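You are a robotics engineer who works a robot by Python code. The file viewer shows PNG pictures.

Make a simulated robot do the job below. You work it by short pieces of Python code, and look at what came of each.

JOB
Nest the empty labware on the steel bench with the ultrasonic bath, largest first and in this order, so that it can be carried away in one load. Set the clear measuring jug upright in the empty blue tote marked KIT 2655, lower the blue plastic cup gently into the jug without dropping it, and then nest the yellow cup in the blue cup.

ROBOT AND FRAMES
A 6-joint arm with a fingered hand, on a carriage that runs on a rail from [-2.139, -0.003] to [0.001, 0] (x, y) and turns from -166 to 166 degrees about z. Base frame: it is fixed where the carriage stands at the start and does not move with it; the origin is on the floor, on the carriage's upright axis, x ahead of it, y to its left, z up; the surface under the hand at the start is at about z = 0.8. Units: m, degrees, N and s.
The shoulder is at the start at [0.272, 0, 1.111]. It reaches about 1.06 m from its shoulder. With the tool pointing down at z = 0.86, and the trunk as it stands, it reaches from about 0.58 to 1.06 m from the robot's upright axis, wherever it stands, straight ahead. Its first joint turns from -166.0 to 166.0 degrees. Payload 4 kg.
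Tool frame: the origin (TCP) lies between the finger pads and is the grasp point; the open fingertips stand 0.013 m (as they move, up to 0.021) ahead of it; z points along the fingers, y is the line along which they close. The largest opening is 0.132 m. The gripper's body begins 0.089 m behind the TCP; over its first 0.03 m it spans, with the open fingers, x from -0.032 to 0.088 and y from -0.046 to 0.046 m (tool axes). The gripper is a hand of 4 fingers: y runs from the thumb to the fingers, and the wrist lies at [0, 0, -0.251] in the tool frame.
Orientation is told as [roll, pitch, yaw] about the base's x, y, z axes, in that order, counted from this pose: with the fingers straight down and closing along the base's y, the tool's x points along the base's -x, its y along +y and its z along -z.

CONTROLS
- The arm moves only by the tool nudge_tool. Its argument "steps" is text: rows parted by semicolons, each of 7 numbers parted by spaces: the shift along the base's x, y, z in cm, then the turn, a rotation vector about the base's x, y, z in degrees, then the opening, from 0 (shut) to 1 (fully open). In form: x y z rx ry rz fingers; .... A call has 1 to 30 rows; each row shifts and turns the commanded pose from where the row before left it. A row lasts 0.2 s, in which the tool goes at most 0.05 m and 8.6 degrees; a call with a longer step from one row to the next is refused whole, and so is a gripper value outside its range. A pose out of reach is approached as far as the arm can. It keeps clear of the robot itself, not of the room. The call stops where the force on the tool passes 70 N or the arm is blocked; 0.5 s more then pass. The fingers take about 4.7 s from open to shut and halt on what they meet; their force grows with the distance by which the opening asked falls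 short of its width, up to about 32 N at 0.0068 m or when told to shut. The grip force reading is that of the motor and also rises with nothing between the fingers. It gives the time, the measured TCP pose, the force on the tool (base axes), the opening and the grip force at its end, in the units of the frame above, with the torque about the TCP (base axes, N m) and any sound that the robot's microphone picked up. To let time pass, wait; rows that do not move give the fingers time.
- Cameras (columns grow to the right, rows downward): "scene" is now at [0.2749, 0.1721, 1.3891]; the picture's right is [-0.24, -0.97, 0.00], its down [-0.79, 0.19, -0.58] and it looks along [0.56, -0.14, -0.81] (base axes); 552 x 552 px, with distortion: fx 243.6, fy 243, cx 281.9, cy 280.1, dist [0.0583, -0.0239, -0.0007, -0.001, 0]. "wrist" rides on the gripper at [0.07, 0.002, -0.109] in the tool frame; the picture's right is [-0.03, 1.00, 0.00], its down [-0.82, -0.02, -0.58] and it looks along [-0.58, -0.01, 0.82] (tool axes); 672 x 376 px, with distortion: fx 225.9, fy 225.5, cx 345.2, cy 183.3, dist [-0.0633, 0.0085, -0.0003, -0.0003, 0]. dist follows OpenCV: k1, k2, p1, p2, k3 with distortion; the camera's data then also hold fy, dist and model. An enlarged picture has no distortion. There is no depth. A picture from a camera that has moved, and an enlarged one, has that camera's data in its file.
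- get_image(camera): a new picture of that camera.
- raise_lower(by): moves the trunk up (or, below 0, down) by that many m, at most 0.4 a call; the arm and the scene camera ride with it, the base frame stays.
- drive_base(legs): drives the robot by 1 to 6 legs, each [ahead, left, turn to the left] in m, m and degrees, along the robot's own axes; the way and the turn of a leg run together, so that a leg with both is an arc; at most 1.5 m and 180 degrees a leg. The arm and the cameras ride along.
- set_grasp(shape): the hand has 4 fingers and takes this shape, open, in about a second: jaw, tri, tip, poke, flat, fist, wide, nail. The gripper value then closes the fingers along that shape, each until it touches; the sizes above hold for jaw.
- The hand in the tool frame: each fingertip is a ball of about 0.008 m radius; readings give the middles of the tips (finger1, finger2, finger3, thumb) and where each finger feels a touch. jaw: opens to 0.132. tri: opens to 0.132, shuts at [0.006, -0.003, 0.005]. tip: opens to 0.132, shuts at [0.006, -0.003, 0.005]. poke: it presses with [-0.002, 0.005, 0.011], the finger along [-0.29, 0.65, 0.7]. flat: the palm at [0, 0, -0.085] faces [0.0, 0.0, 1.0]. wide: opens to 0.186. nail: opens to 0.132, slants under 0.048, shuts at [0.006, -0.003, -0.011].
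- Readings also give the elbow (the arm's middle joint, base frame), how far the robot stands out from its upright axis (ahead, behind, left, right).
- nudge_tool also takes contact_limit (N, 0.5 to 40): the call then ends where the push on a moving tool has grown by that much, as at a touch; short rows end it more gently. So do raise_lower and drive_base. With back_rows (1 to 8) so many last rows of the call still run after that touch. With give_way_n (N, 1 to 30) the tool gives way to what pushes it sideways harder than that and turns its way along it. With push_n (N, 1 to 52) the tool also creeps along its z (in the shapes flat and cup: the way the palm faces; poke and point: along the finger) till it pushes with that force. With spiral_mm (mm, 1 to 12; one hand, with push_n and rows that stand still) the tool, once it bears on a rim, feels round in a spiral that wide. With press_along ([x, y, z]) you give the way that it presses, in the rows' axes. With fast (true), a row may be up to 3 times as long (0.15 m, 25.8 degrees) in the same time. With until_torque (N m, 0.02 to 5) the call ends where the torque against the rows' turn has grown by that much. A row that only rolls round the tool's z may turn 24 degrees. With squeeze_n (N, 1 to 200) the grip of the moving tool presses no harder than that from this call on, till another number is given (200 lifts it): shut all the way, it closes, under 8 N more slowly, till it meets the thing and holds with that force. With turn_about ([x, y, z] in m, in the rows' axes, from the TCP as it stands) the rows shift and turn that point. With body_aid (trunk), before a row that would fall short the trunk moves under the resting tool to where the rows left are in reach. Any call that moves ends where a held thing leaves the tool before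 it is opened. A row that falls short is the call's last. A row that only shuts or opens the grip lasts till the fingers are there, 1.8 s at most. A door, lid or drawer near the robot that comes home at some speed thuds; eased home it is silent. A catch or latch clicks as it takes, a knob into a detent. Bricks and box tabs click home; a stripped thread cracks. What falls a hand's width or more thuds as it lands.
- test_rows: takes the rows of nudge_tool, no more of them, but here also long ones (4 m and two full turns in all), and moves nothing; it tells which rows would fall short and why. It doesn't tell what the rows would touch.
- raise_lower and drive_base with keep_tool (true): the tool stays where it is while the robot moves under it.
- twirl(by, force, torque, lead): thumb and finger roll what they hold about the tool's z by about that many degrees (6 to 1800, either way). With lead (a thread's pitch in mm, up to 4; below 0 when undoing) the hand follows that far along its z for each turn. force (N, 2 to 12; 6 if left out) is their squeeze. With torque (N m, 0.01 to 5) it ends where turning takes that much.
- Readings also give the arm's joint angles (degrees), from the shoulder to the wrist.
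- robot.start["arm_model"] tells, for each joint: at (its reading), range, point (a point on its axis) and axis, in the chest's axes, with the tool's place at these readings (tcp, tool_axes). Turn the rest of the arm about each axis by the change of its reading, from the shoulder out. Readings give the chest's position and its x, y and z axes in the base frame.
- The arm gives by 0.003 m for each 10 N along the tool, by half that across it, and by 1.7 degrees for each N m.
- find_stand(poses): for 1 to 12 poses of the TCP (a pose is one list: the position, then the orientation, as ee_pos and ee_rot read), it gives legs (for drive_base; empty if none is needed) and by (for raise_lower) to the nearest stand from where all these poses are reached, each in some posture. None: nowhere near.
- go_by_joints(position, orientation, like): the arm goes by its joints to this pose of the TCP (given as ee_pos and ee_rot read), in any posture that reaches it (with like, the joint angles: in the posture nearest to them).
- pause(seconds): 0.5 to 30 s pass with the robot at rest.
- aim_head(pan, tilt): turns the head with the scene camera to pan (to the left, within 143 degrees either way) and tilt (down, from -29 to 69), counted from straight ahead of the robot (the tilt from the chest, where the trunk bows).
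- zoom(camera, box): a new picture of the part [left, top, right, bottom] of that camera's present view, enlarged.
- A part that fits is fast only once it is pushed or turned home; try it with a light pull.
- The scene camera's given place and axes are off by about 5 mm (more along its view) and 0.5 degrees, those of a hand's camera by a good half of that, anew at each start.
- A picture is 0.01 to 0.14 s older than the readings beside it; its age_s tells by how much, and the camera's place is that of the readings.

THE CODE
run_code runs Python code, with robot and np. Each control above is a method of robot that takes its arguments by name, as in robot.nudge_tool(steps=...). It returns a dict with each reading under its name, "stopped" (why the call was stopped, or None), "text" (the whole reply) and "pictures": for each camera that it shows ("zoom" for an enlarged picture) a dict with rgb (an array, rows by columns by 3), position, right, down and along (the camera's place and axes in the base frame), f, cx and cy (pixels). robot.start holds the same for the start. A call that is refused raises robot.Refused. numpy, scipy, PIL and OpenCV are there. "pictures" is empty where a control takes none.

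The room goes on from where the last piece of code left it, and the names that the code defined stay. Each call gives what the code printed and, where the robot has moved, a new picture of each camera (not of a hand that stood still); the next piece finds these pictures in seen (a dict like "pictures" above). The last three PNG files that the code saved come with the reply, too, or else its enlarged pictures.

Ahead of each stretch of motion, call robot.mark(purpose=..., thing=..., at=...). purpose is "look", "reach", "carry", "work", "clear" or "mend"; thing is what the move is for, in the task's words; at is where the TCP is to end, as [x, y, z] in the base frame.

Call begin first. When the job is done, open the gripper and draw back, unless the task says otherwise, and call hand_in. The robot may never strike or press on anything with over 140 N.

Request:
begin()

```text
The code runs in /workdir/runs/start0.
clock: 0.0
ee_pos: [0.4632, -0.2833, 1.1674]
ee_rot: [0.1, -0.1, -0.1]
wrist_force: [0.2, 0.3, 0.7]
torque: [0.05, 0.0, 0.02]
grip_width: 0.1318
finger_force: 0.0
shape: jaw
fingertips: [[0.0182, 0.0742, 0.0052], [-0.0178, 0.0742, 0.0055], [-0.0182, -0.0737, 0.0056], [0.0179, -0.0741, 0.0053]]
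joint angles: [55.9, -7.8, 0.0, 122.1, 0.0, 65.7, -145.9]
elbow: [0.2608, 0.0147, 1.5375]
trunk travel left (down, up): [-0.426, 0.202]
robot x, y, heading: [-0.0041, -0.0012, 0.1]
stands out: [0.521, 2.369, 0.248, 0.365]
chest position: [0.273, 0.0001, 1.1112]
chest axes: [[1.0, 0.0, 0.0], [0.0, 1.0, 0.0], [0.0, 0.0, 1.0]]
head pan, tilt: [-13.8, 54.4]
at 0 s; pictures: scene, wrist
```

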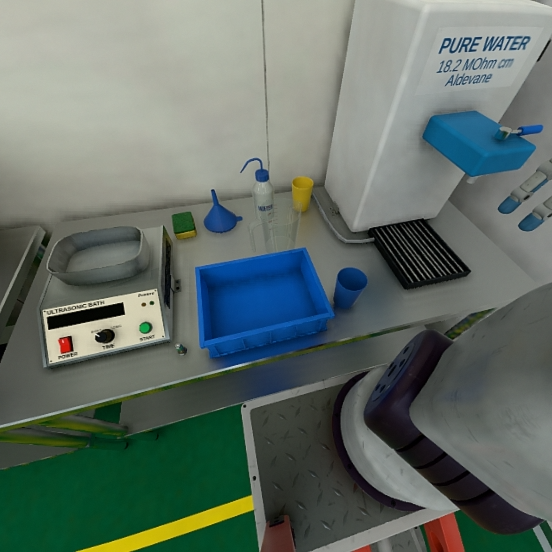

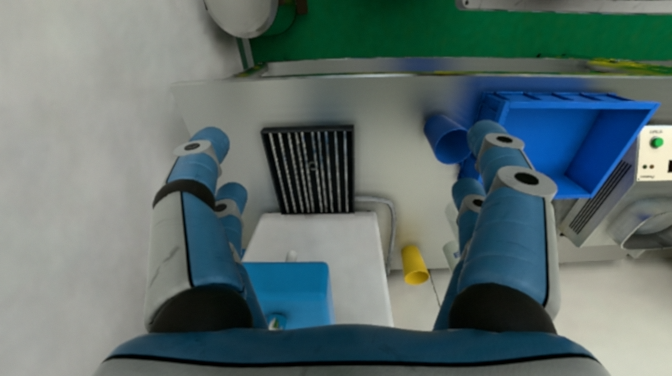

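```python
s=robot.start
print({k:v for k,v in s.items() if k not in('pictures',)})
for c,p in s['pictures'].items(): print(c,{k:v for k,v in p.items() if k!='rgb'})
z1=robot.zoom(camera='scene',box=[225,150,335,260])
z2=robot.zoom(camera='scene',box=[180,210,380,410])
z3=robot.zoom(camera='scene',box=[305,240,397,332])
print(z1['text'])
```

```text
{'stopped': None, 'text': 'clock: 0.0\nee_pos: [0.4632, -0.2833, 1.1674]\nee_rot: [0.1, -0.1, -0.1]\nwrist_force: [0.2, 0.3, 0.7]\ntorque: [0.05, 0.0, 0.02]\ngrip_width: 0.1318\nfinger_force: 0.0\nshape: jaw\nfingertips: [[0.0182, 0.0742, 0.0052], [-0.0178, 0.0742, 0.0055], [-0.0182, -0.0737, 0.0056], [0.0179, -0.0741, 0.0053]]\njoint angles: [55.9, -7.8, 0.0, 122.1, 0.0, 65.7, -145.9]\nelbow: [0.2608, 0.0147, 1.5375]\ntrunk travel left (down, up): [-0.426, 0.202]\nrobot x, y, heading: [-0.0041, -0.0012, 0.1]\nstands out: [0.521, 2.369, 0.248, 0.365]\nchest position: [0.273, 0.0001, 1.1112]\nchest axes: [[1.0, 0.0, 0.0], [0.0, 1.0, 0.0], [0.0, 0.0, 1.0]]\nhead pan, tilt: [-13.8, 54.4]', 'clock': 0.0, 'ee_pos': [0.4632, -0.2833, 1.1674], 'ee_rot': [0.1, -0.1, -0.1], 'wrist_force': [0.2, 0.3, 0.7], 'torque': [0.05, 0.0, 0.02], 'grip_width': 0.1318, 'finger_force': 0.0, 'shape': 'jaw', 'fingertips': [[0.0182, 0.0742, 0.0052], [-0.0178, 0.0742, 0.0055], [-0.0182, -0.0737, 0.0056], [0.0179, -0.0741, 0.0053]], 'joint angles': [55.9, -7.8, 0.0, 122.1, 0.0, 65.7, -145.9], 'elbow': [0.2608, 0.0147, 1.5375], 'trunk travel left (down, up)': [-0.426, 0.202], 'robot x, y, heading': [-0.0041, -0.0012, 0.1], 'stands out': [0.521, 2.369, 0.248, 0.365], 'chest position': [0.273, 0.0001, 1.1112], 'chest axes': [[1.0, 0.0, 0.0], [0.0, 1.0, 0.0], [0.0, 0.0, 1.0]], 'head pan, tilt': [-13.8, 54.4], 'arm_model': {'at': [55.95, -7.84, 0.0, 122.14, 0.0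, 65.7, -145.95], 'range': [[-164.0, 164.0], [-84.0, 118.0], [0.0, 0.0], [2.0, 147.0], [-164.0, 164.0], [-115.0, 115.0], [-172.0, 172.0]], 'point': [[0.0, 0.0, -0.1625], [0.0, 0.0, 0.0], [-0.0097, 0.0144, 0.126], [-0.0102, 0.015, 0.4255], [0.0605, -0.0895, 0.4125], [0.191, -0.2826, 0.3073], [0.191, -0.2826, 0.2373]], 'axis': [[0.0, 0.0, -1.0], [0.8285, 0.56, 0.0], [0.0, 0.0, 0.0], [0.8285, 0.56, 0.0], [0.5103, -0.7551, -0.4115], [0.8285, 0.56, -0.0001], [-0.0001, 0.0, -1.0]], 'slides': [False, False, False, False, False, False, False], 'tcp': [0.1909, -0.2826, 0.0559], 'tool_axes': [[-1.0, 0.0, 0.0001], [0.0, 1.0, 0.0], [-0.0001, 0.0, -1.0]]}}
scene {'position': array([0.2749, 0.1721, 1.3891]), 'right': array([-0.2393, -0.9709,  0.    ]), 'down': array([-0.7897,  0.1947, -0.5818]), 'along': array([ 0.5648, -0.1392, -0.8134]), 'f': 243.6, 'cx': 281.9, 'cy': 280.1, 'fy': 243.0, 'dist': array([ 0.0583, -0.0239, -0.0007, -0.001 ,  0.    ]), 'model': 'radial', 'age_s': 0.04}
wrist {'position': array([ 0.3936, -0.2803,  1.2749]), 'right': array([ 2.460e-02,  9.997e-01, -6.000e-04]), 'down': array([ 0.8157, -0.0198,  0.5781]), 'along': array([ 0.5779, -0.0147, -0.816 ]), 'f': 225.9, 'cx': 345.2, 'cy': 183.3, 'fy': 225.5, 'dist': array([-0.0633,  0.0085, -0.0003, -0.0003,  0.    ]), 'model': 'radial', 'age_s': 0.027}
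5.04 times; it has an f, cx and cy of its own
at 0 s; pictures: 002_zoom.png, 003_zoom.png, 004_zoom.png
```

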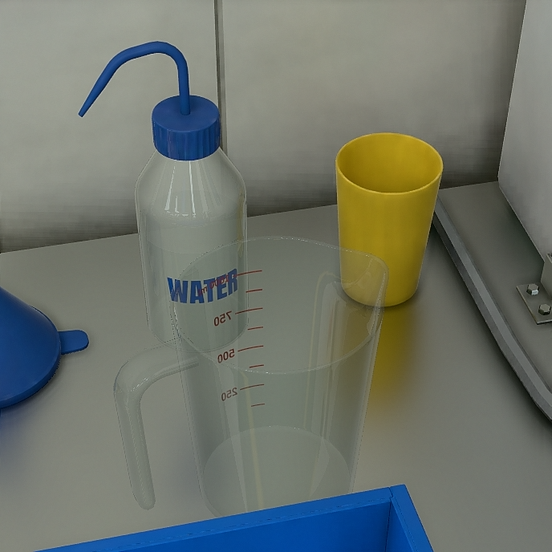

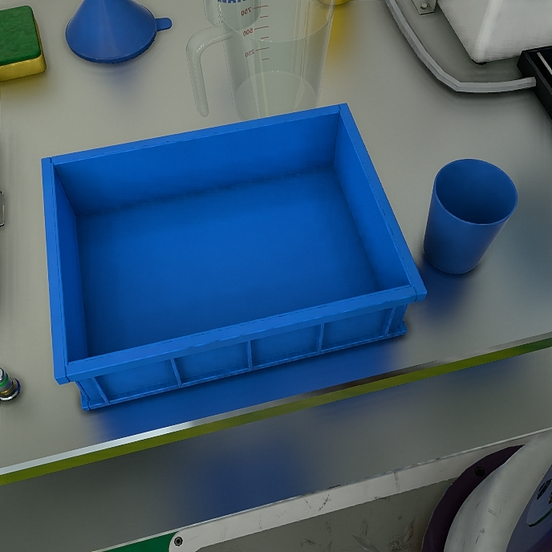

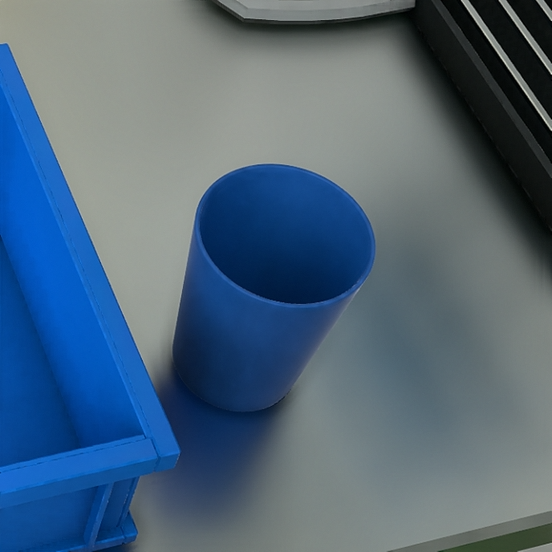

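```python
Z={'s1':z1['pictures']['zoom'],'s2':z2['pictures']['zoom'],'s3':z3['pictures']['zoom']}
Z['w1']=robot.zoom(camera='wrist',box=[400,70,670,220])['pictures']['zoom']
Z['w2']=robot.zoom(camera='wrist',box=[360,215,500,295])['pictures']['zoom']
Z['w3']=robot.zoom(camera='wrist',box=[390,100,520,175])['pictures']['zoom']
for c,p in Z.items(): print(c,p['rgb'].shape,{k:v for k,v in p.items() if k!='rgb'})
```

```text
s1 (552, 552, 3) {'position': array([0.2749, 0.1721, 1.3891]), 'right': array([-0.2393, -0.9709,  0.    ]), 'down': array([-0.7897,  0.1947, -0.5818]), 'along': array([ 0.5648, -0.1392, -0.8134]), 'f': 1226.6, 'cx': 285.4, 'cy': 649.8, 'age_s': 0.04}
s2 (552, 552, 3) {'position': array([0.2749, 0.1721, 1.3891]), 'right': array([-0.2393, -0.9709,  0.    ]), 'down': array([-0.7897,  0.1947, -0.5818]), 'along': array([ 0.5648, -0.1392, -0.8134]), 'f': 677.6, 'cx': 280.6, 'cy': 194.4, 'age_s': 0.04}
s3 (552, 552, 3) {'position': array([0.2749, 0.1721, 1.3891]), 'right': array([-0.2393, -0.9709,  0.    ]), 'down': array([-0.7897,  0.1947, -0.5818]), 'along': array([ 0.5648, -0.1392, -0.8134]), 'f': 1460.6, 'cx': -134.7, 'cy': 240.5, 'age_s': 0.04}
w1 (378, 672, 3) {'position': array([ 0.3936, -0.2803,  1.2749]), 'right': array([ 2.460e-02,  9.997e-01, -6.000e-04]), 'down': array([ 0.8157, -0.0198,  0.5781]), 'along': array([ 0.5779, -0.0147, -0.816 ]), 'f': 487.4, 'cx': -119.1, 'cy': 281.9, 'age_s': 0.027}
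w2 (378, 672, 3) {'position': array([ 0.3936, -0.2803,  1.2749]), 'right': array([ 2.460e-02,  9.997e-01, -6.000e-04]), 'down': array([ 0.8157, -0.0198,  0.5781]), 'along': array([ 0.5779, -0.0147, -0.816 ]), 'f': 998.6, 'cx': -55.4, 'cy': -140.9, 'age_s': 0.027}
w3 (378, 672, 3) {'position': array([ 0.3936, -0.2803,  1.2749]), 'right': array([ 2.460e-02,  9.997e-01, -6.000e-04]), 'down': array([ 0.8157, -0.0198,  0.5781]), 'along': array([ 0.5779, -0.0147, -0.816 ]), 'f': 1079.4, 'cx': -209.1, 'cy': 417.5, 'age_s': 0.027}
at 0 s; pictures: 005_zoom.png, 006_zoom.png, 007_zoom.png
```

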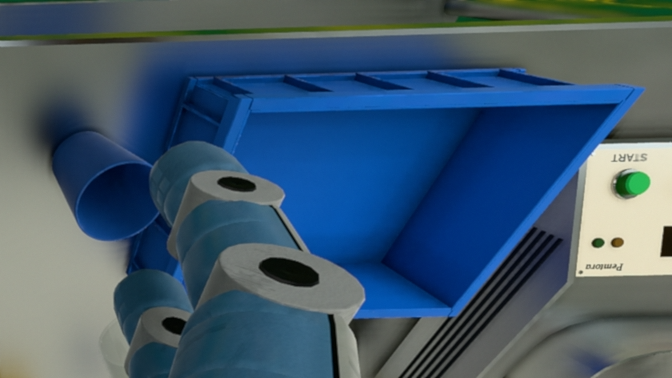

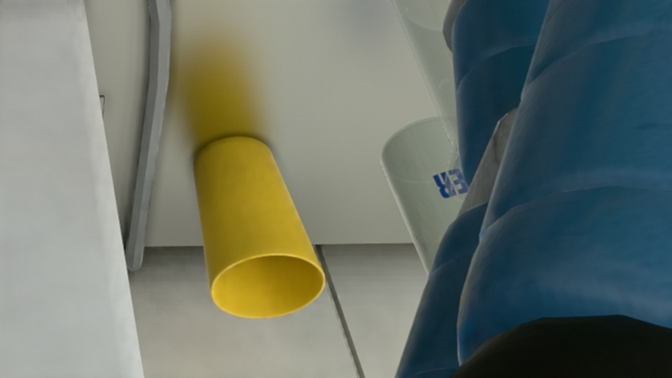

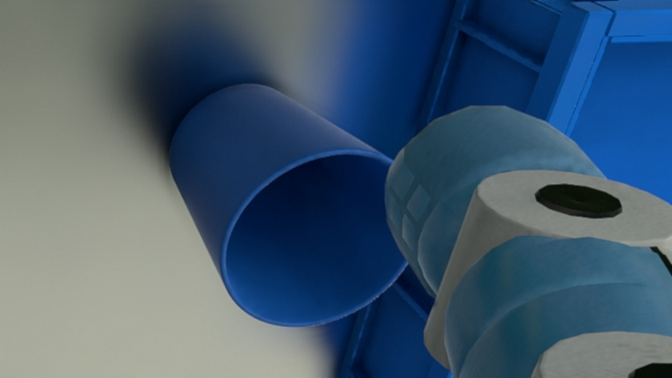

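```python
import cv2
from PIL import Image
from scipy.optimize import least_squares
from scipy.spatial.transform import Rotation as Rot
def ray(p,u,v):
    if 'dist' in p:
        K=np.array([[p['f'],0,p['cx']],[0,p['fy'],p['cy']],[0,0,1]])
        x,y=cv2.undistortPoints(np.array([[[u,v]]],float),K,np.array(p['dist']))[0,0]
    else: x=(u-p['cx'])/p['f']; y=(v-p['cy'])/p['f']
    d=np.array(p['along'])+x*np.array(p['right'])+y*np.array(p['down'])
    return np.array(p['position']),d/np.linalg.norm(d)
def proj(p,X):
    X=np.atleast_2d(X)-p['position']
    c=np.stack([X@p['right'],X@p['down'],X@p['along']],1)
    x=c[:,0]/c[:,2]; y=c[:,1]/c[:,2]
    if 'dist' in p:
        k1,k2,p1,p2,k3=p['dist']; r2=x*x+y*y; k=1+k1*r2+k2*r2**2+k3*r2**3
        x,y=x*k+2*p1*x*y+p2*(r2+2*x*x), y*k+p1*(r2+2*y*y)+2*p2*x*y
    return np.stack([p['cx']+p['f']*x,p['cy']+p.get('fy',p['f'])*y],1)
def onz(p,u,v,z):
    o,d=ray(p,u,v); return o+d*(z-o[2])/d[2]
def tri(*obs):
    A=np.zeros((3,3));b=np.zeros(3);R=[ray(*o) for o in obs]
    for o,d in R:
        M=np.eye(3)-np.outer(d,d);A+=M;b+=M@o
    X=np.linalg.solve(A,b)
    return X.round(4),[round(float(np.linalg.norm(np.cross(X-o,d))),4) for o,d in R]
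np.set_printoptions(precision=4,suppress=True)
print('tote FL top',tri((Z['s2'],55,378),(Z['w1'],644,88)))
print('tote FR top',tri((Z['s2'],427,292),(Z['w1'],238,97)))
print('tote BL top',tri((Z['s2'],41,159),(Z['w1'],458,316)))
print('tote FL bot',tri((Z['s2'],83,410),(Z['w1'],523,69)))
print('tote FR bot',tri((Z['s2'],407,334),(Z['w1'],188,76)))
def circ(c,r,n=360):
    t=np.linspace(0,2*np.pi,n,endpoint=False)
    return np.stack([c[0]+r*np.cos(t),c[1]+r*np.sin(t),np.full(n,c[2])],1)
def fitc(obs,x0,fixz=None):
    def f(x):
        z=x[2] if fixz is None else fixz
        res=[]
        for p,pts in obs:
            for u,v in pts:
                X=onz(p,u,v,z); res.append(np.hypot(X[0]-x[0],X[1]-x[1])-x[3])
        return res
    r=least_squares(f,x0); return r.x,np.abs(r.fun).max()
bl_s=[(270,164),(230,172),(203,196),(194,226),(205,261),(240,291),(300,307),(345,295),(370,270),(376,244),(362,208),(320,176)]
bl_w=[(221,255),(232,220),(270,180),(320,154),(360,149),(235,300),(270,323),(300,326),(350,313),(390,286)]
print('blue rim',fitc([(Z['s3'],bl_s),(Z['w3'],bl_w)],[.6,0,.9,.04]))
ye_s=[(336,160),(345,145),(385,132),(420,140),(443,165),(430,185),(393,194),(355,185)]
ye_w=[(211,292),(225,268),(270,253),(310,260),(325,280),(305,306),(260,318),(225,311)]
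print('yellow rim',fitc([(Z['s1'],ye_s),(Z['w2'],ye_w)],[.9,0,.9,.04]))
print('blue base',fitc([(Z['s3'],[(173,355),(180,379),(205,402),(243,412),(275,404),(290,390)]),(Z['w3'],[(169,160),(175,130),(205,98),(245,84),(275,89)])],[.6,0,.8,.03]))
print('yellow base',fitc([(Z['s1'],[(341,285),(352,299),(378,306),(403,302),(416,290)]),(Z['w2'],[(195,160),(205,145),(235,136),(260,140),(271,151)])],[.9,0,.8,.03]))
Z['j']=robot.zoom(camera='scene',box=[232,180,324,272])['pictures']['zoom']
im=Z['j']['rgb'].astype(float)
im=np.clip((im-70)*3,0,255).astype(np.uint8)
Image.fromarray(im).resize((1104,1104),Image.BICUBIC).save('j.png')
```

```text
tote FL top (array([0.4995, 0.2949, 0.8874]), [0.0021, 0.0021])
tote FR top (array([ 0.5002, -0.008 ,  0.8855]), [0.0011, 0.0011])
tote BL top (array([0.7194, 0.2964, 0.8895]), [0.0029, 0.0029])
tote FL bot (array([0.502 , 0.293 , 0.8058]), [0.003, 0.003])
tote FR bot (array([ 0.5019, -0.0037,  0.8031]), [0.0024, 0.0024])
blue rim (array([ 0.5805, -0.0814,  0.8981,  0.0372]), np.float64(0.0030829423035579617))
yellow rim (array([ 1.0051, -0.0811,  0.8986,  0.0374]), np.float64(0.00789233468187428))
blue base (array([ 0.5809, -0.0818,  0.7951,  0.0284]), np.float64(0.003212907145709723))
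yellow base (array([ 0.8688, -0.0302,  0.7238,  0.2203]), np.float64(0.022610476799611617))
at 0 s; pictures: j.png
```

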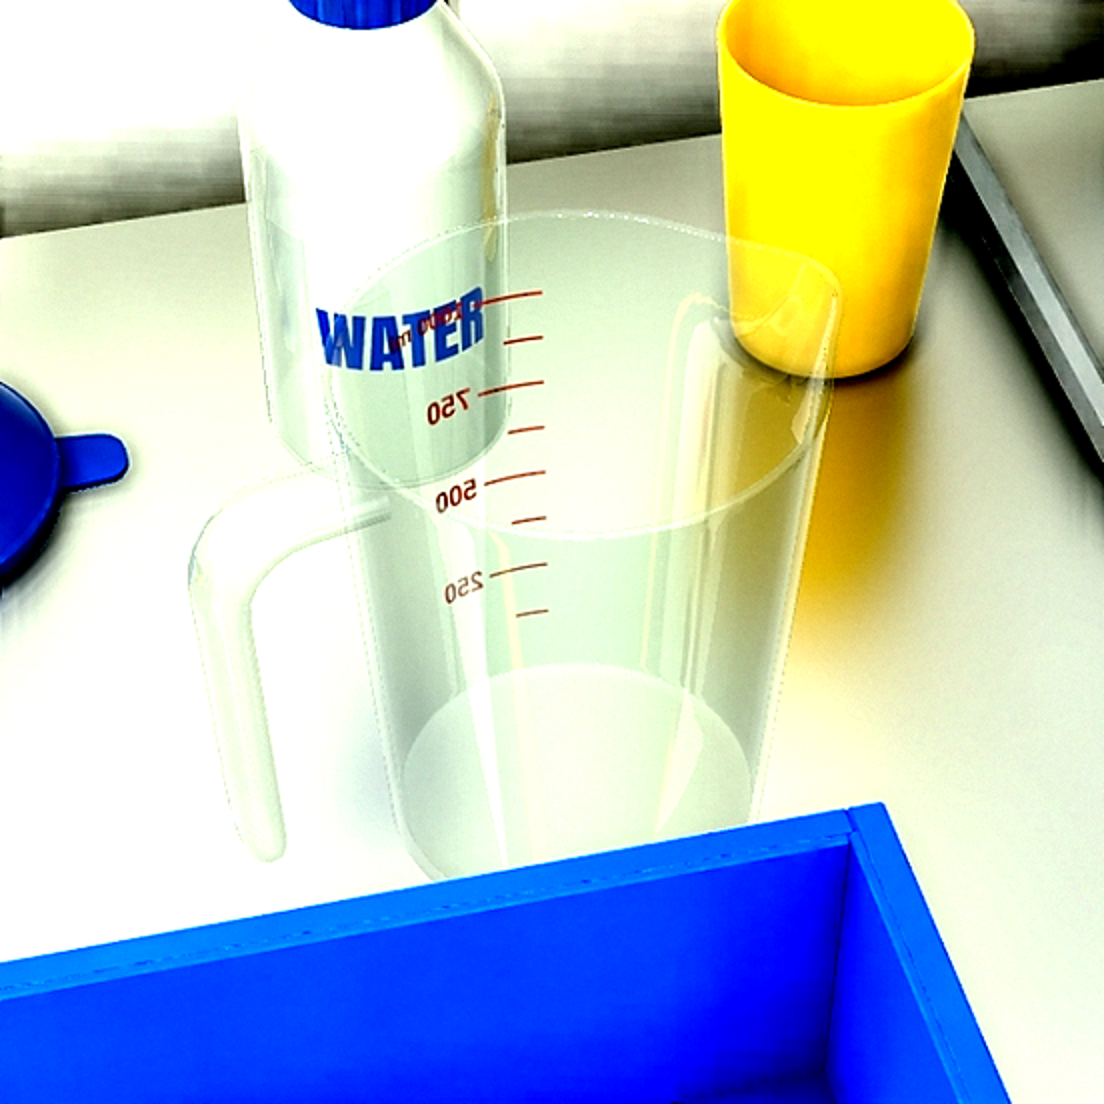

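```python
fl=np.array([(402,790),(420,735),(470,690),(530,668),(580,663),(650,671),(710,708),(745,755),(752,790),(410,840),(440,875)])/2
rm=np.array([(325,375),(335,320),(380,268),(450,229),(520,213),(590,212),(340,432),(390,482),(450,515),(520,533),(590,537),(660,527),(740,497),(800,450),(828,400)])/2
for z in (0.798,0.803): print('floor',z,fitc([(Z['j'],fl)],[.8,0.05,z,.05],z))
for z in (0.93,0.94,0.95,0.96,0.97,0.98): print('rim',z,fitc([(Z['j'],rm)],[.8,0.05,z,.05],z))
print('spout',onz(Z['j'],835/2,275/2,0.96),'handle elbow',onz(Z['j'],215/2,560/2,0.93),'root',onz(Z['j'],370/2,500/2,0.94),'end',onz(Z['j'],265/2,850/2,0.84))
print('yellow base s',fitc([(Z['s1'],[(341,285),(352,299),(378,306),(403,302),(416,290)])],[1,-.08,.8,.03],0.8))
print('yellow base w',fitc([(Z['w2'],[(195,160),(205,145),(235,136),(260,140),(271,151)])],[1,-.08,.8,.03],0.8))
for z in (0.89,0.90,0.91):
  print(z,'yr s',fitc([(Z['s1'],ye_s)],[1,-.08,.8,.03],z),'w',fitc([(Z['w2'],ye_w)],[1,-.08,.8,.03],z))
  print(z,'br s',fitc([(Z['s3'],bl_s)],[.58,-.08,.8,.03],z),'w',fitc([(Z['w3'],bl_w)],[.58,-.08,.8,.03],z))
print('bottle base',fitc([(Z['j'],np.array([(270,420),(290,452),(340,478),(400,487),(460,475),(505,430)])/2)],[.95,.05,.8,.035],0.8))
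for z in (0.98,1.0,1.02,1.04): print(z,'bottle cap',onz(Z['s1'],186,112,z),'top',onz(Z['s1'],160,45,z),'tip',onz(Z['s1'],82,113,z))
S=s['pictures']['scene'];W=s['pictures']['wrist']
print('tote BR',onz(Z['s2'],346,103,0.886),onz(Z['s2'],41,159,0.886),onz(Z['s2'],55,378,0.886),onz(Z['s2'],427,292,0.886))
print('disp base',onz(S,352,232,.8),onz(S,325,188,.8),onz(W,375,212,.8))
print('disp head',tri((S,478,157),(W,328,263)))
print('wall',onz(S,200,203,.8),onz(W,420,270,.8))
Z['d']=robot.zoom(camera='scene',box=[300,0,552,252])['pictures']['zoom']
Z['dw']=robot.zoom(camera='wrist',box=[200,190,460,336])['pictures']['zoom']
```

```text
floor 0.798 (array([0.8218, 0.0434, 0.798 , 0.0486]), np.float64(0.0012044286839547058))
floor 0.803 (array([ 0.8172,  0.0445, -0.3325,  0.0482]), np.float64(0.0011942378567088643))
rim 0.93 (array([0.8356, 0.0393, 0.9299, 0.0611]), np.float64(0.0012976950040813132))
rim 0.94 (array([0.8233, 0.0422, 0.9399, 0.0598]), np.float64(0.0012694316897016583))
rim 0.95 (array([0.8111, 0.0451, 0.95  , 0.0585]), np.float64(0.0012411636600233936))
rim 0.96 (array([0.7989, 0.0479, 0.96  , 0.0571]), np.float64(0.0012128987928432602))
rim 0.97 (array([0.7867, 0.0508, 0.9312, 0.0558]), np.float64(0.0011846342978170457))
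rim 0.98 (array([0.7745, 0.0537, 0.9898, 0.0545]), np.float64(0.0011563533517558525))
spout [ 0.8158 -0.018   0.96  ] handle elbow [0.7884 0.1356 0.93  ] root [0.7884 0.0989 0.94  ] end [0.7808 0.1338 0.84  ]
yellow base s (array([ 0.9981, -0.0786,  0.7994,  0.0291]), np.float64(0.000370533379137436))
yellow base w (array([ 1.0088, -0.0822,  0.8   ,  0.0284]), np.float64(0.0007521540442937992))
0.89 yr s (array([ 1.0106, -0.0841,  0.7801,  0.037 ]), np.float64(0.001075116526964813)) w (array([ 1.0263, -0.0773,  0.8199,  0.0384]), np.float64(0.0006721012824850436))
0.89 br s (array([ 0.5829, -0.0857,  0.8   ,  0.0374]), np.float64(0.000645974110664492)) w (array([ 0.5872, -0.0774,  0.8   ,  0.038 ]), np.float64(0.0007153829226707528))
0.9 yr s (array([ 0.9958, -0.0789,  0.8   ,  0.0363]), np.float64(0.0010535690748828541)) w (array([ 1.0099, -0.0826,  0.8003,  0.0374]), np.float64(0.0006546307308030117))
0.9 br s (array([ 0.5767, -0.0805,  0.8035,  0.0367]), np.float64(0.000633059768806829)) w (array([ 0.5822, -0.0826,  0.7991,  0.037 ]), np.float64(0.0006967963441417771))
0.91 yr s (array([ 0.9811, -0.0738,  0.805 ,  0.0355]), np.float64(0.001032025063496235)) w (array([ 0.9934, -0.0879,  0.761 ,  0.0364]), np.float64(0.0006371828905967908))
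0.91 br s (array([ 0.5706, -0.0753,  0.8   ,  0.0359]), np.float64(0.0006201069004755227)) w (array([ 0.5771, -0.0879,  0.8   ,  0.036 ]), np.float64(0.0006782109227686448))
bottle base (array([0.989 , 0.0609, 0.8   , 0.0372]), np.float64(0.0012133382282947525))
0.98 bottle cap [0.9567 0.0652 0.98  ] top [1.0353 0.0665 0.98  ] tip [0.9705 0.1257 0.98  ]
1.0 bottle cap [0.9233 0.0704 1.    ] top [0.9981 0.0716 1.    ] tip [0.9365 0.1279 1.    ]
1.02 bottle cap [0.89   0.0757 1.02  ] top [0.9609 0.0768 1.02  ] tip [0.9025 0.1302 1.02  ]
1.04 bottle cap [0.8567 0.0809 1.04  ] top [0.9238 0.082  1.04  ] tip [0.8685 0.1325 1.04  ]
tote BR [ 0.7186 -0.0053  0.886 ] [0.7187 0.2967 0.886 ] [0.4979 0.2948 0.886 ] [ 0.4988 -0.0079  0.886 ]
disp base [ 0.824  -0.2115  0.8   ] [ 1.086  -0.2067  0.8   ] [ 0.832  -0.2068  0.8   ]
disp head (array([ 0.6352, -0.3067,  1.1227]), [0.0146, 0.0146])
wall [1.1072 0.2861 0.8   ] [ 1.1221 -0.0274  0.8   ]
at 0 s; pictures: 009_zoom.png, 010_zoom.png
```

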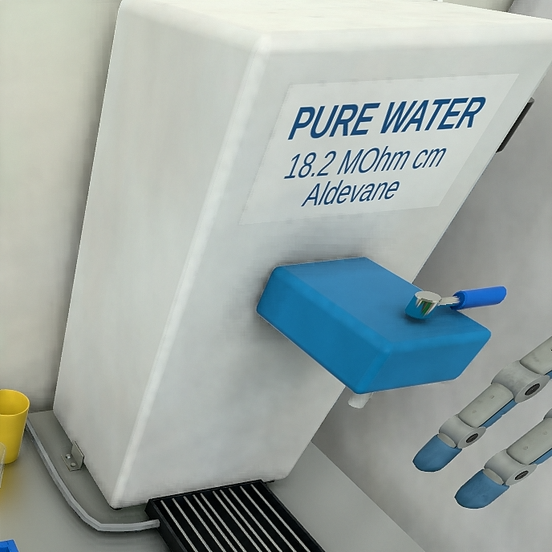

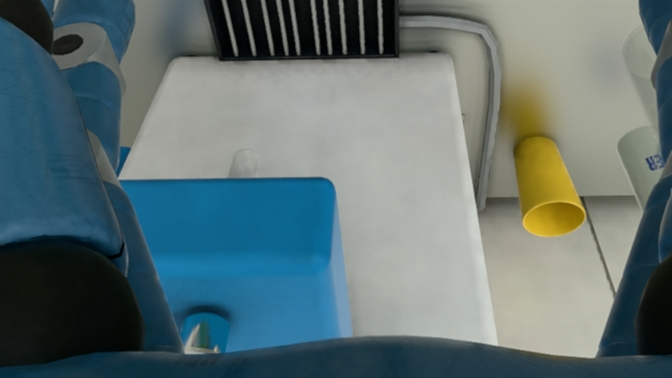

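```python
R0=np.diag([-1.,1,-1])
def Rtool(rpy): return Rot.from_euler('xyz',rpy,degrees=True).as_matrix()@R0
def totool(X,r): return (Rtool(r['ee_rot']).T@(np.array(X)-np.array(r['ee_pos'])))
for n,a,b in [('far distal',(470,437),(477,202)),('near distal',(520,471),(503,139))]:
    X,e=tri((Z['d'],*a),(W,*b)); print(n,X,e,totool(X,s))
def onx(p,u,v,xt,r):
    o,d=ray(p,u,v); o=totool(o,r); d=Rtool(r['ee_rot']).T@d
    return o+d*(xt-o[0])/d[0]
for xt in (0.028,0.03,0.032):
    print(xt,onx(W,503,139,xt,s),onx(W,525,178,xt,s),onx(W,193,146,xt,s),onx(W,477,202,xt-0.036,s),onx(W,220,207,xt-0.036,s))
    print('  scene',onx(Z['d'],470,437,xt-.036,s),onx(Z['d'],533,388,xt-.036,s))
print(proj(W,[np.array(s['ee_pos'])+Rtool(s['ee_rot'])@np.array(t) for t in s['fingertips']]))
print(robot.find_stand(poses=[[0.818,0.044,0.92,0,0,-45],[0.818,0.044,1.06,0,0,-45],[0.61,0.13,0.92,0,0,-45],[0.58,-0.11,0.885,0,0,0],[1.003,-0.081,0.88,0,0,0],[1.003,-0.081,1.07,0,0,0],[0.61,0.13,1.08,0,0,0],[0.61,0.11,0.89,0,0,0]])['text'])
Z['f']=robot.zoom(camera='scene',box=[470,150,552,240])['pictures']['zoom']
Z['fw']=robot.zoom(camera='wrist',box=[300,110,672,340])['pictures']['zoom']
```

```text
far distal [ 0.4734 -0.2101  1.1819] [0.0003, 0.0003] [-0.0101  0.0732 -0.0144]
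near distal [ 0.4365 -0.2101  1.1832] [0.0006, 0.0006] [ 0.0268  0.0732 -0.0157]
0.028 [ 0.028   0.072  -0.0169] [ 0.028   0.0617 -0.0477] [ 0.028  -0.0663 -0.0179] [-0.008   0.0712 -0.0173] [-0.008  -0.0661 -0.018 ]
  scene [-0.008   0.0769 -0.0161] [-0.008   0.0623 -0.0474]
0.03 [ 0.03    0.0687 -0.0213] [ 0.03    0.0588 -0.0506] [ 0.03   -0.063  -0.0222] [-0.006   0.0694 -0.0196] [-0.006  -0.0643 -0.0203]
  scene [-0.006   0.0807 -0.0182] [-0.006   0.0663 -0.0492]
0.032 [ 0.032   0.0653 -0.0256] [ 0.032   0.056  -0.0535] [ 0.032  -0.0596 -0.0265] [-0.004   0.0676 -0.022 ] [-0.004  -0.0626 -0.0226]
  scene [-0.004   0.0846 -0.0203] [-0.004   0.0703 -0.051 ]
[[477.7435 138.6479]
 [460.2648 190.7396]
 [230.3737 194.9796]
 [209.6091 144.4757]]
legs: None
by: None
at 0 s; pictures: scene, wrist, 012_zoom.png, 013_zoom.png
```

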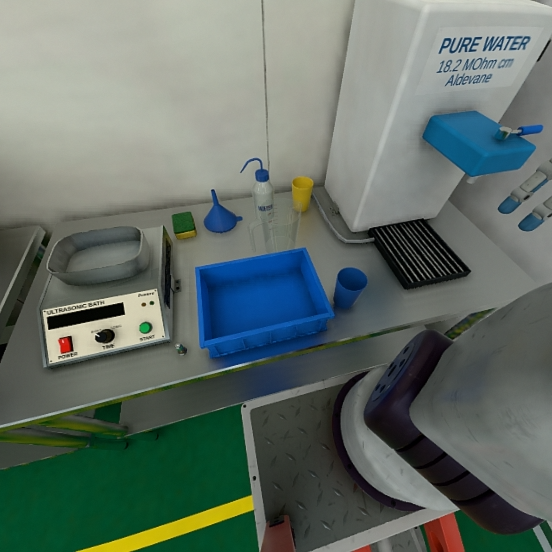

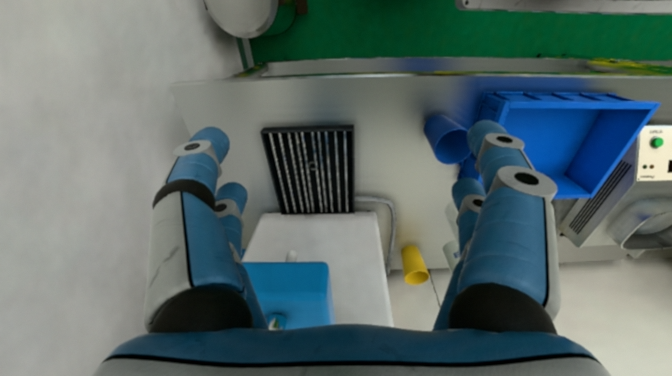

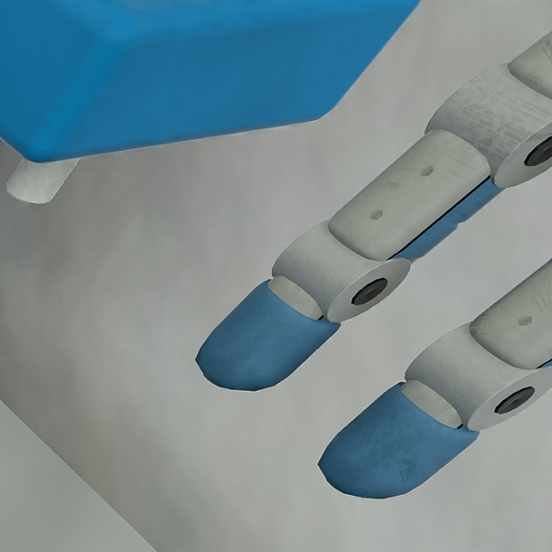

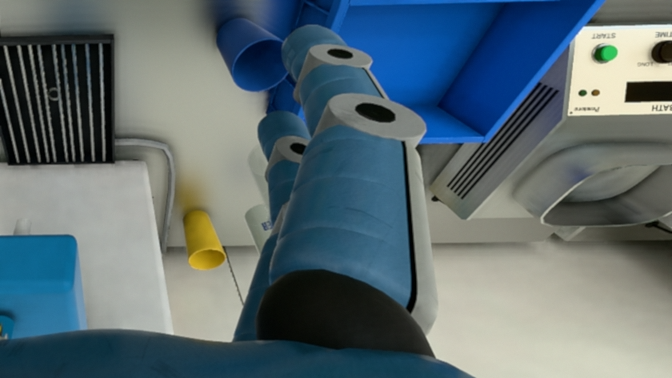

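```python
P=[[0.818,0.044,0.92,0,0,-45],[0.818,0.044,1.06,0,0,-45],[0.61,0.13,0.92,0,0,-45],[0.61,0.13,0.92,0,0,-70],[0.818,0.044,0.92,0,0,-70],[0.58,-0.082,0.89,0,0,0],[0.58,-0.082,0.89,0,0,-45],[0.58,-0.082,1.07,0,0,0],[1.003,-0.081,0.89,0,0,0],[1.003,-0.081,1.0,0,0,0],[1.003,-0.081,1.07,0,0,0],[0.61,0.13,1.08,0,0,0],[0.61,0.13,0.89,0,0,0]]
for p in P:
    d=(np.array(p[:3])-s['ee_pos'])*100
    t=robot.test_rows(steps=f"{d[0]} {d[1]} {d[2]} 0 0 {p[5]} 1")['text']
    print(p,robot.find_stand(poses=[p])['text'].replace('\n',' '),'|',t)
```

```text
[0.818, 0.044, 0.92, 0, 0, -45] legs: [] by: 0.0 | every row is in reach
fingertips at the last pose, as now bent (base frame): [[0.858, 0.11, 0.914], [0.883, 0.084, 0.914], [0.778, -0.02, 0.914], [0.753, 0.005, 0.914]]
[0.818, 0.044, 1.06, 0, 0, -45] legs: [] by: 0.0 | every row is in reach
fingertips at the last pose, as now bent (base frame): [[0.858, 0.11, 1.054], [0.883, 0.084, 1.054], [0.778, -0.02, 1.054], [0.753, 0.005, 1.054]]
[0.61, 0.13, 0.92, 0, 0, -45] legs: [] by: 0.0 | every row is in reach
fingertips at the last pose, as now bent (base frame): [[0.65, 0.196, 0.914], [0.675, 0.17, 0.914], [0.57, 0.066, 0.914], [0.545, 0.091, 0.914]]
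[0.61, 0.13, 0.92, 0, 0, -70] legs: [] by: 0.0 | every row is in reach
fingertips at the last pose, as now bent (base frame): [[0.673, 0.173, 0.914], [0.686, 0.139, 0.914], [0.547, 0.089, 0.914], [0.534, 0.122, 0.914]]
[0.818, 0.044, 0.92, 0, 0, -70] legs: [] by: 0.0 | every row is in reach
fingertips at the last pose, as now bent (base frame): [[0.881, 0.087, 0.914], [0.894, 0.053, 0.914], [0.755, 0.003, 0.914], [0.742, 0.036, 0.914]]
[0.58, -0.082, 0.89, 0, 0, 0] legs: [] by: 0.0 | every row is in reach
fingertips at the last pose, as now bent (base frame): [[0.562, -0.007, 0.884], [0.598, -0.007, 0.884], [0.598, -0.155, 0.884], [0.562, -0.155, 0.884]]
[0.58, -0.082, 0.89, 0, 0, -45] legs: [] by: 0.0 | every row is in reach
fingertips at the last pose, as now bent (base frame): [[0.62, -0.016, 0.884], [0.645, -0.042, 0.884], [0.54, -0.146, 0.884], [0.515, -0.121, 0.884]]
[0.58, -0.082, 1.07, 0, 0, 0] legs: [] by: 0.0 | every row is in reach
fingertips at the last pose, as now bent (base frame): [[0.562, -0.007, 1.064], [0.598, -0.007, 1.064], [0.598, -0.155, 1.064], [0.562, -0.155, 1.064]]
[1.003, -0.081, 0.89, 0, 0, 0] legs: [] by: -0.1 | every row is in reach
fingertips at the last pose, as now bent (base frame): [[0.985, -0.006, 0.884], [1.021, -0.006, 0.884], [1.021, -0.154, 0.884], [0.985, -0.154, 0.884]]
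[1.003, -0.081, 1.0, 0, 0, 0] legs: [] by: -0.1 | every row is in reach
fingertips at the last pose, as now bent (base frame): [[0.985, -0.006, 0.994], [1.021, -0.006, 0.994], [1.021, -0.154, 0.994], [0.985, -0.154, 0.994]]
[1.003, -0.081, 1.07, 0, 0, 0] legs: None by: None | every row is in reach
fingertips at the last pose, as now bent (base frame): [[0.985, -0.006, 1.064], [1.021, -0.006, 1.064], [1.021, -0.154, 1.064], [0.985, -0.154, 1.064]]
[0.61, 0.13, 1.08, 0, 0, 0] legs: [] by: 0.0 | every row is in reach
fingertips at the last pose, as now bent (base frame): [[0.592, 0.205, 1.074], [0.628, 0.205, 1.074], [0.628, 0.057, 1.074], [0.592, 0.057, 1.074]]
[0.61, 0.13, 0.89, 0, 0, 0] legs: [] by: 0.0 | every row is in reach
fingertips at the last pose, as now bent (base frame): [[0.592, 0.205, 0.884], [0.628, 0.205, 0.884], [0.628, 0.057, 0.884], [0.592, 0.057, 0.884]]
at 0 s; pictures: scene, wrist
```

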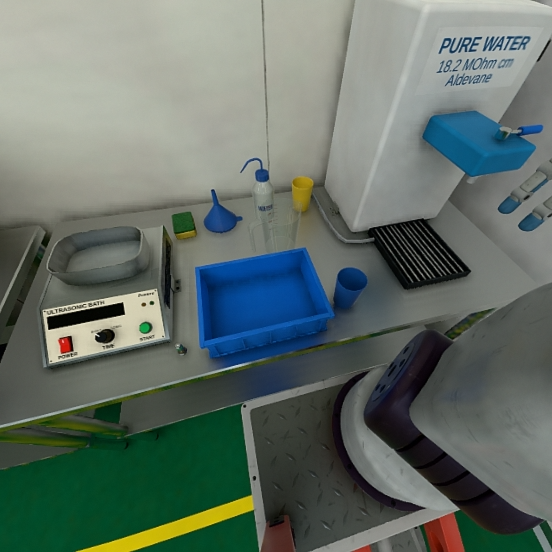

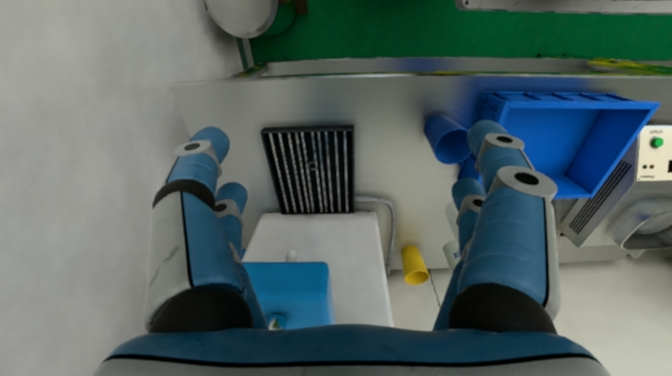

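```python
from scipy.interpolate import BSpline
cmd={'p':np.array([0.4639,-0.2825,1.1671]),'yaw':0.0,'g':1.0}
def plan(pts,yaw=None,g=None,vmax=0.045,n=None,gfrac=0.8):
    C=np.array([cmd['p']]+[np.array(p,float) for p in pts]); k=min(2,len(C)-1)
    kn=np.r_[np.zeros(k),np.linspace(0,1,len(C)-k+1),np.ones(k)]
    X=BSpline(kn,C,k)(np.linspace(0,1,600)); L=np.r_[0,np.cumsum(np.linalg.norm(np.diff(X,axis=0),axis=1))]
    yaw=cmd['yaw'] if yaw is None else yaw; g=cmd['g'] if g is None else g
    if n is None: n=max(2,int(np.ceil(max(L[-1]/vmax,abs(yaw-cmd['yaw'])/8)))+2)
    w=np.minimum(1,np.minimum(np.arange(1,n+1),np.arange(n,0,-1))/3); f=np.cumsum(w)/w.sum()
    Pp=np.stack([np.interp(f*L[-1],L,X[:,i]) for i in range(3)],1)
    return [(Pp[i],cmd['yaw']+f[i]*(yaw-cmd['yaw']),cmd['g']+min(1,(i+1)/(n*gfrac))*(g-cmd['g'])) for i in range(n)]
def rows(pl):
    p,y=cmd['p'],cmd['yaw'];o=[]
    for q,yy,g in pl:
        d=(q-p)*100;o.append(f"{d[0]:.3f} {d[1]:.3f} {d[2]:.3f} 0 0 {yy-y:.3f} {g:.4f}");p,y=q,yy
    return '; '.join(o)
def run(pl,**kw):
    r=robot.nudge_tool(steps=rows(pl),**kw)
    cmd.update(p=np.array(pl[-1][0]),yaw=pl[-1][1],g=pl[-1][2])
    if r['stopped']: cmd.update(p=np.array(r['ee_pos']),yaw=r['ee_rot'][2])
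    print(r['text']); return r
def wcam(p,yaw):
    Rz=Rot.from_euler('z',yaw,degrees=True).as_matrix(); c=dict(W)
    c['position']=p+Rz@(W['position']-s['ee_pos'])
    for k in('right','down','along'): c[k]=Rz@W[k]
    return c
pl1=plan([[0.60,-0.06,1.12],[0.818,0.044,1.05],[0.818,0.044,0.99]],yaw=-55)
for i,(p,y,g) in enumerate(pl1): print(i,p,round(y,1),proj(wcam(p,y),[[0.61,-0.003,0.845],[0.58,-0.082,0.9],[0.818,0.044,0.945]]).round().tolist())
print(robot.test_rows(steps=rows(pl1))['text'])
```

```text
0 [ 0.4711 -0.2708  1.1646] -1.4 [[476.0, 141.0], [452.0, 141.0], [490.0, 244.0]]
1 [ 0.4858 -0.2475  1.1595] -4.2 [[472.0, 131.0], [445.0, 130.0], [493.0, 237.0]]
2 [ 0.5085 -0.2131  1.1517] -8.5 [[464.0, 114.0], [432.0, 115.0], [495.0, 226.0]]
3 [ 0.5321 -0.1794  1.1437] -12.7 [[452.0, 98.0], [414.0, 100.0], [494.0, 216.0]]
4 [ 0.5568 -0.1465  1.1353] -16.9 [[436.0, 82.0], [392.0, 86.0], [492.0, 205.0]]
5 [ 0.5827 -0.1147  1.1266] -21.2 [[417.0, 68.0], [366.0, 75.0], [487.0, 194.0]]
6 [ 0.6102 -0.0843  1.1174] -25.4 [[393.0, 54.0], [336.0, 65.0], [479.0, 183.0]]
7 [ 0.6395 -0.056   1.1076] -29.6 [[366.0, 42.0], [302.0, 58.0], [468.0, 172.0]]
8 [ 0.6712 -0.0306  1.0972] -33.8 [[335.0, 31.0], [265.0, 53.0], [454.0, 160.0]]
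9 [ 0.7057 -0.0096  1.0861] -38.1 [[301.0, 21.0], [226.0, 49.0], [436.0, 147.0]]
10 [0.7417 0.0076 1.0729] -42.3 [[263.0, 12.0], [185.0, 48.0], [415.0, 134.0]]
11 [0.7758 0.0239 1.055 ] -46.5 [[222.0, 9.0], [141.0, 54.0], [389.0, 126.0]]
12 [0.805  0.0378 1.0285] -50.8 [[178.0, 14.0], [94.0, 69.0], [360.0, 125.0]]
13 [0.8165 0.0433 1.0038] -53.6 [[150.0, 22.0], [64.0, 86.0], [346.0, 133.0]]
14 [0.818 0.044 0.99 ] -55.0 [[139.0, 28.0], [51.0, 97.0], [344.0, 140.0]]
every row is in reach
fingertips at the last pose, as now bent (base frame): [[0.868, 0.101, 0.984], [0.888, 0.072, 0.984], [0.767, -0.013, 0.984], [0.746, 0.016, 0.984]]
at 0 s; pictures: scene, wrist
```

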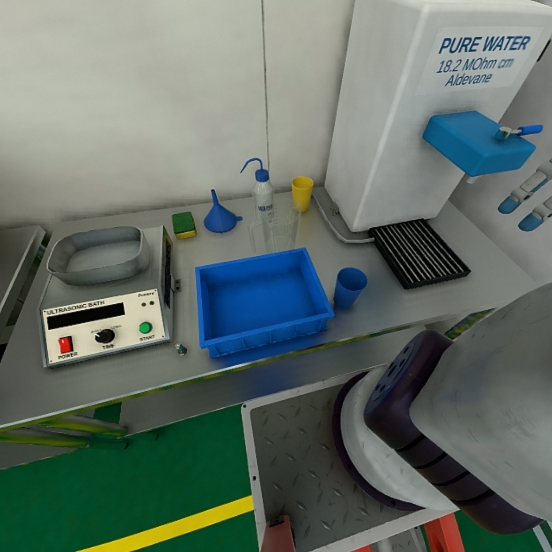

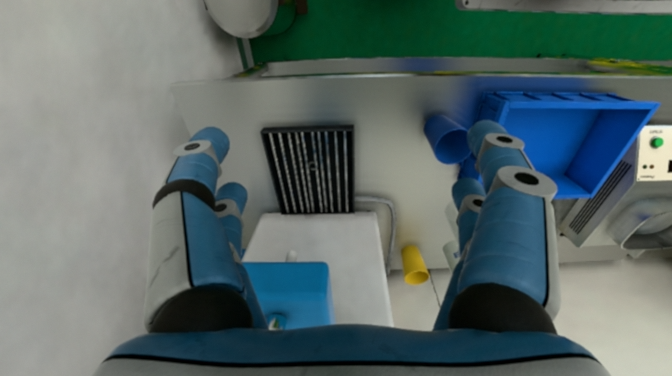

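```python
robot.mark(purpose='reach',thing='clear measuring jug',at=[0.818,0.044,0.925])
r=run(pl1[:4]); Wa=r['pictures']['wrist']; ra=r
Z['a1']=robot.zoom(camera='wrist',box=[360,45,540,150])['pictures']['zoom']
Z['a2']=robot.zoom(camera='wrist',box=[380,190,520,280])['pictures']['zoom']
if not r['stopped']:
    r=run(pl1[4:]); rb=r
    Z['b1']=robot.zoom(camera='wrist',box=[200,30,490,230])['pictures']['zoom']
```

```text
clock: 1.2
ee_pos: [0.528, -0.1799, 1.1434]
ee_rot: [-0.1, -0.1, -12.9]
wrist_force: [-0.1, 0.0, 0.2]
torque: [0.0, 0.03, -0.01]
grip_width: 0.1318
finger_force: 0.0
shape: jaw
fingertips: [[0.0182, 0.0742, 0.0052], [-0.0178, 0.0742, 0.0055], [-0.0182, -0.0737, 0.0056], [0.0179, -0.0741, 0.0053]]
joint angles: [34.9, -10.5, 0.0, 128.4, -0.1, 62.1, -112.0]
elbow: [0.2411, 0.0176, 1.5331]
joints allow a turn about the tool's z of: [280.0, -60.0]
trunk travel left (down, up): [-0.426, 0.202]
robot x, y, heading: [-0.0041, -0.0012, 0.1]
stands out: [0.589, 2.369, 0.248, 0.266]
chest position: [0.273, 0.0001, 1.1112]
chest axes: [[1.0, -0.0001, 0.0], [0.0001, 1.0, 0.0], [0.0, 0.0, 1.0]]
head pan, tilt: [-13.8, 54.4]
Traceback (most recent call last):
  File "code8", line 3, in <module>
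    r=run(pl1[:4]); Wa=r['pictures']['wrist']; ra=r
                       ~~~~~~~~~~~~~^^^^^^^^^
KeyError: 'wrist'
at 1 s; pictures: scene, wrist
```

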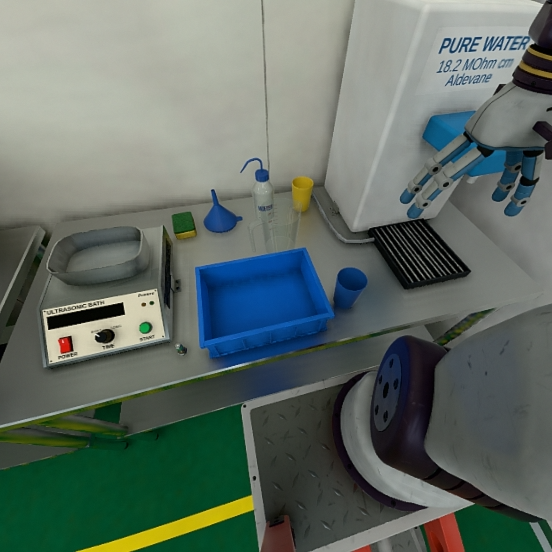

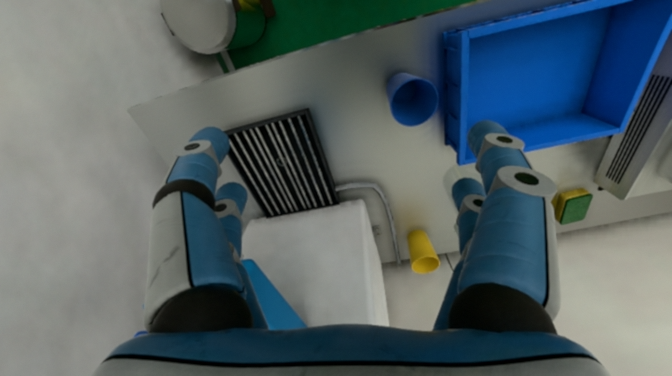

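```python
ra=r
Z['a1']=robot.zoom(camera='wrist',box=[320,15,590,175])['pictures']['zoom']
Z['a3']=robot.zoom(camera='wrist',box=[356,66,470,131])['pictures']['zoom']
Z['a2']=robot.zoom(camera='wrist',box=[368,220,482,284])['pictures']['zoom']
Z['ah']=robot.zoom(camera='scene',box=[392,70,552,230])['pictures']['zoom']
Image.fromarray(np.vstack([Z[k]['rgb'] for k in('a1','a3','a2')])).save('a.png')
Image.fromarray(Z['ah']['rgb']).resize((1104,1104),Image.BICUBIC).save('ah.png')
```

```text
at 1 s; pictures: a.png, ah.png
```

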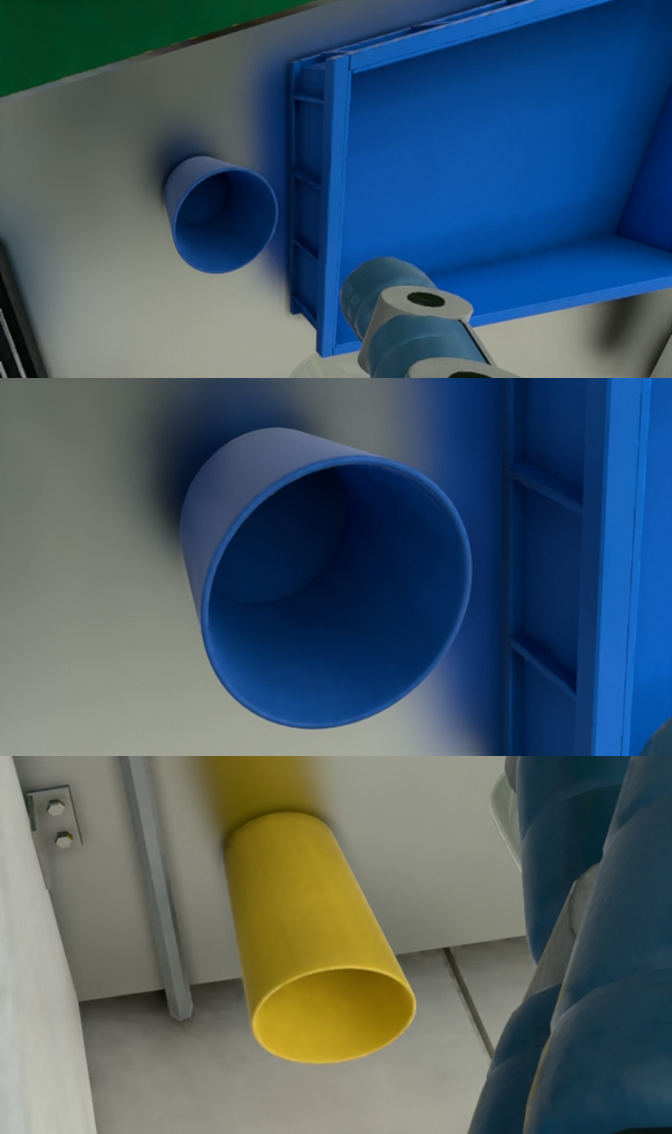

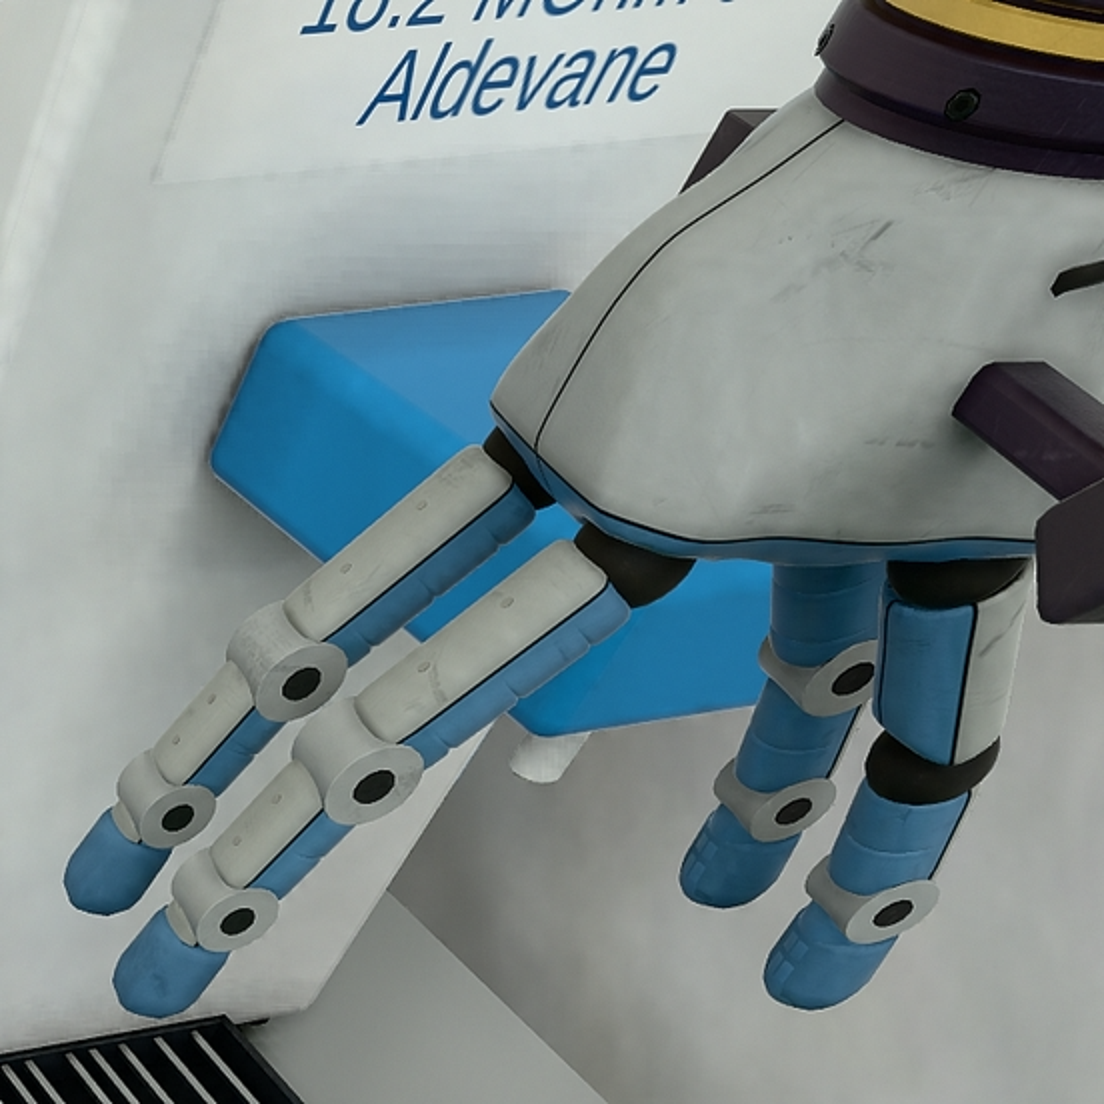

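```python
r=run(pl1[4:]); rb=r
Z['b1']=robot.zoom(camera='wrist',box=[200,40,490,230])['pictures']['zoom']
Z['b2']=robot.zoom(camera='wrist',box=[150,0,520,150])['pictures']['zoom']
Z['bs']=robot.zoom(camera='scene',box=[210,130,350,270])['pictures']['zoom']
```

```text
clock: 3.8
ee_pos: [0.8147, 0.0442, 0.9877]
ee_rot: [-0.3, 0.1, -55.1]
wrist_force: [-0.5, 0.2, -0.2]
torque: [-0.02, -0.02, -0.03]
grip_width: 0.1318
finger_force: 0.0
shape: jaw
fingertips: [[0.0182, 0.0742, 0.0052], [-0.0178, 0.0742, 0.0055], [-0.0182, -0.0737, 0.0056], [0.0179, -0.0741, 0.0053]]
joint angles: [-4.7, 28.9, 0.0, 103.2, -0.1, 48.0, -30.1]
elbow: [0.5079, 0.0227, 1.4623]
joints allow a turn about the tool's z of: [200.0, -140.0]
trunk travel left (down, up): [-0.426, 0.202]
robot x, y, heading: [-0.0041, -0.0012, 0.1]
stands out: [0.898, 2.369, 0.248, 0.238]
chest position: [0.273, 0.0001, 1.1112]
chest axes: [[1.0, 0.0, 0.0], [0.0, 1.0, 0.0], [0.0, 0.0, 1.0]]
head pan, tilt: [-13.8, 54.4]
at 4 s; pictures: scene, wrist, 051_zoom.png, 052_zoom.png, 053_zoom.png
```

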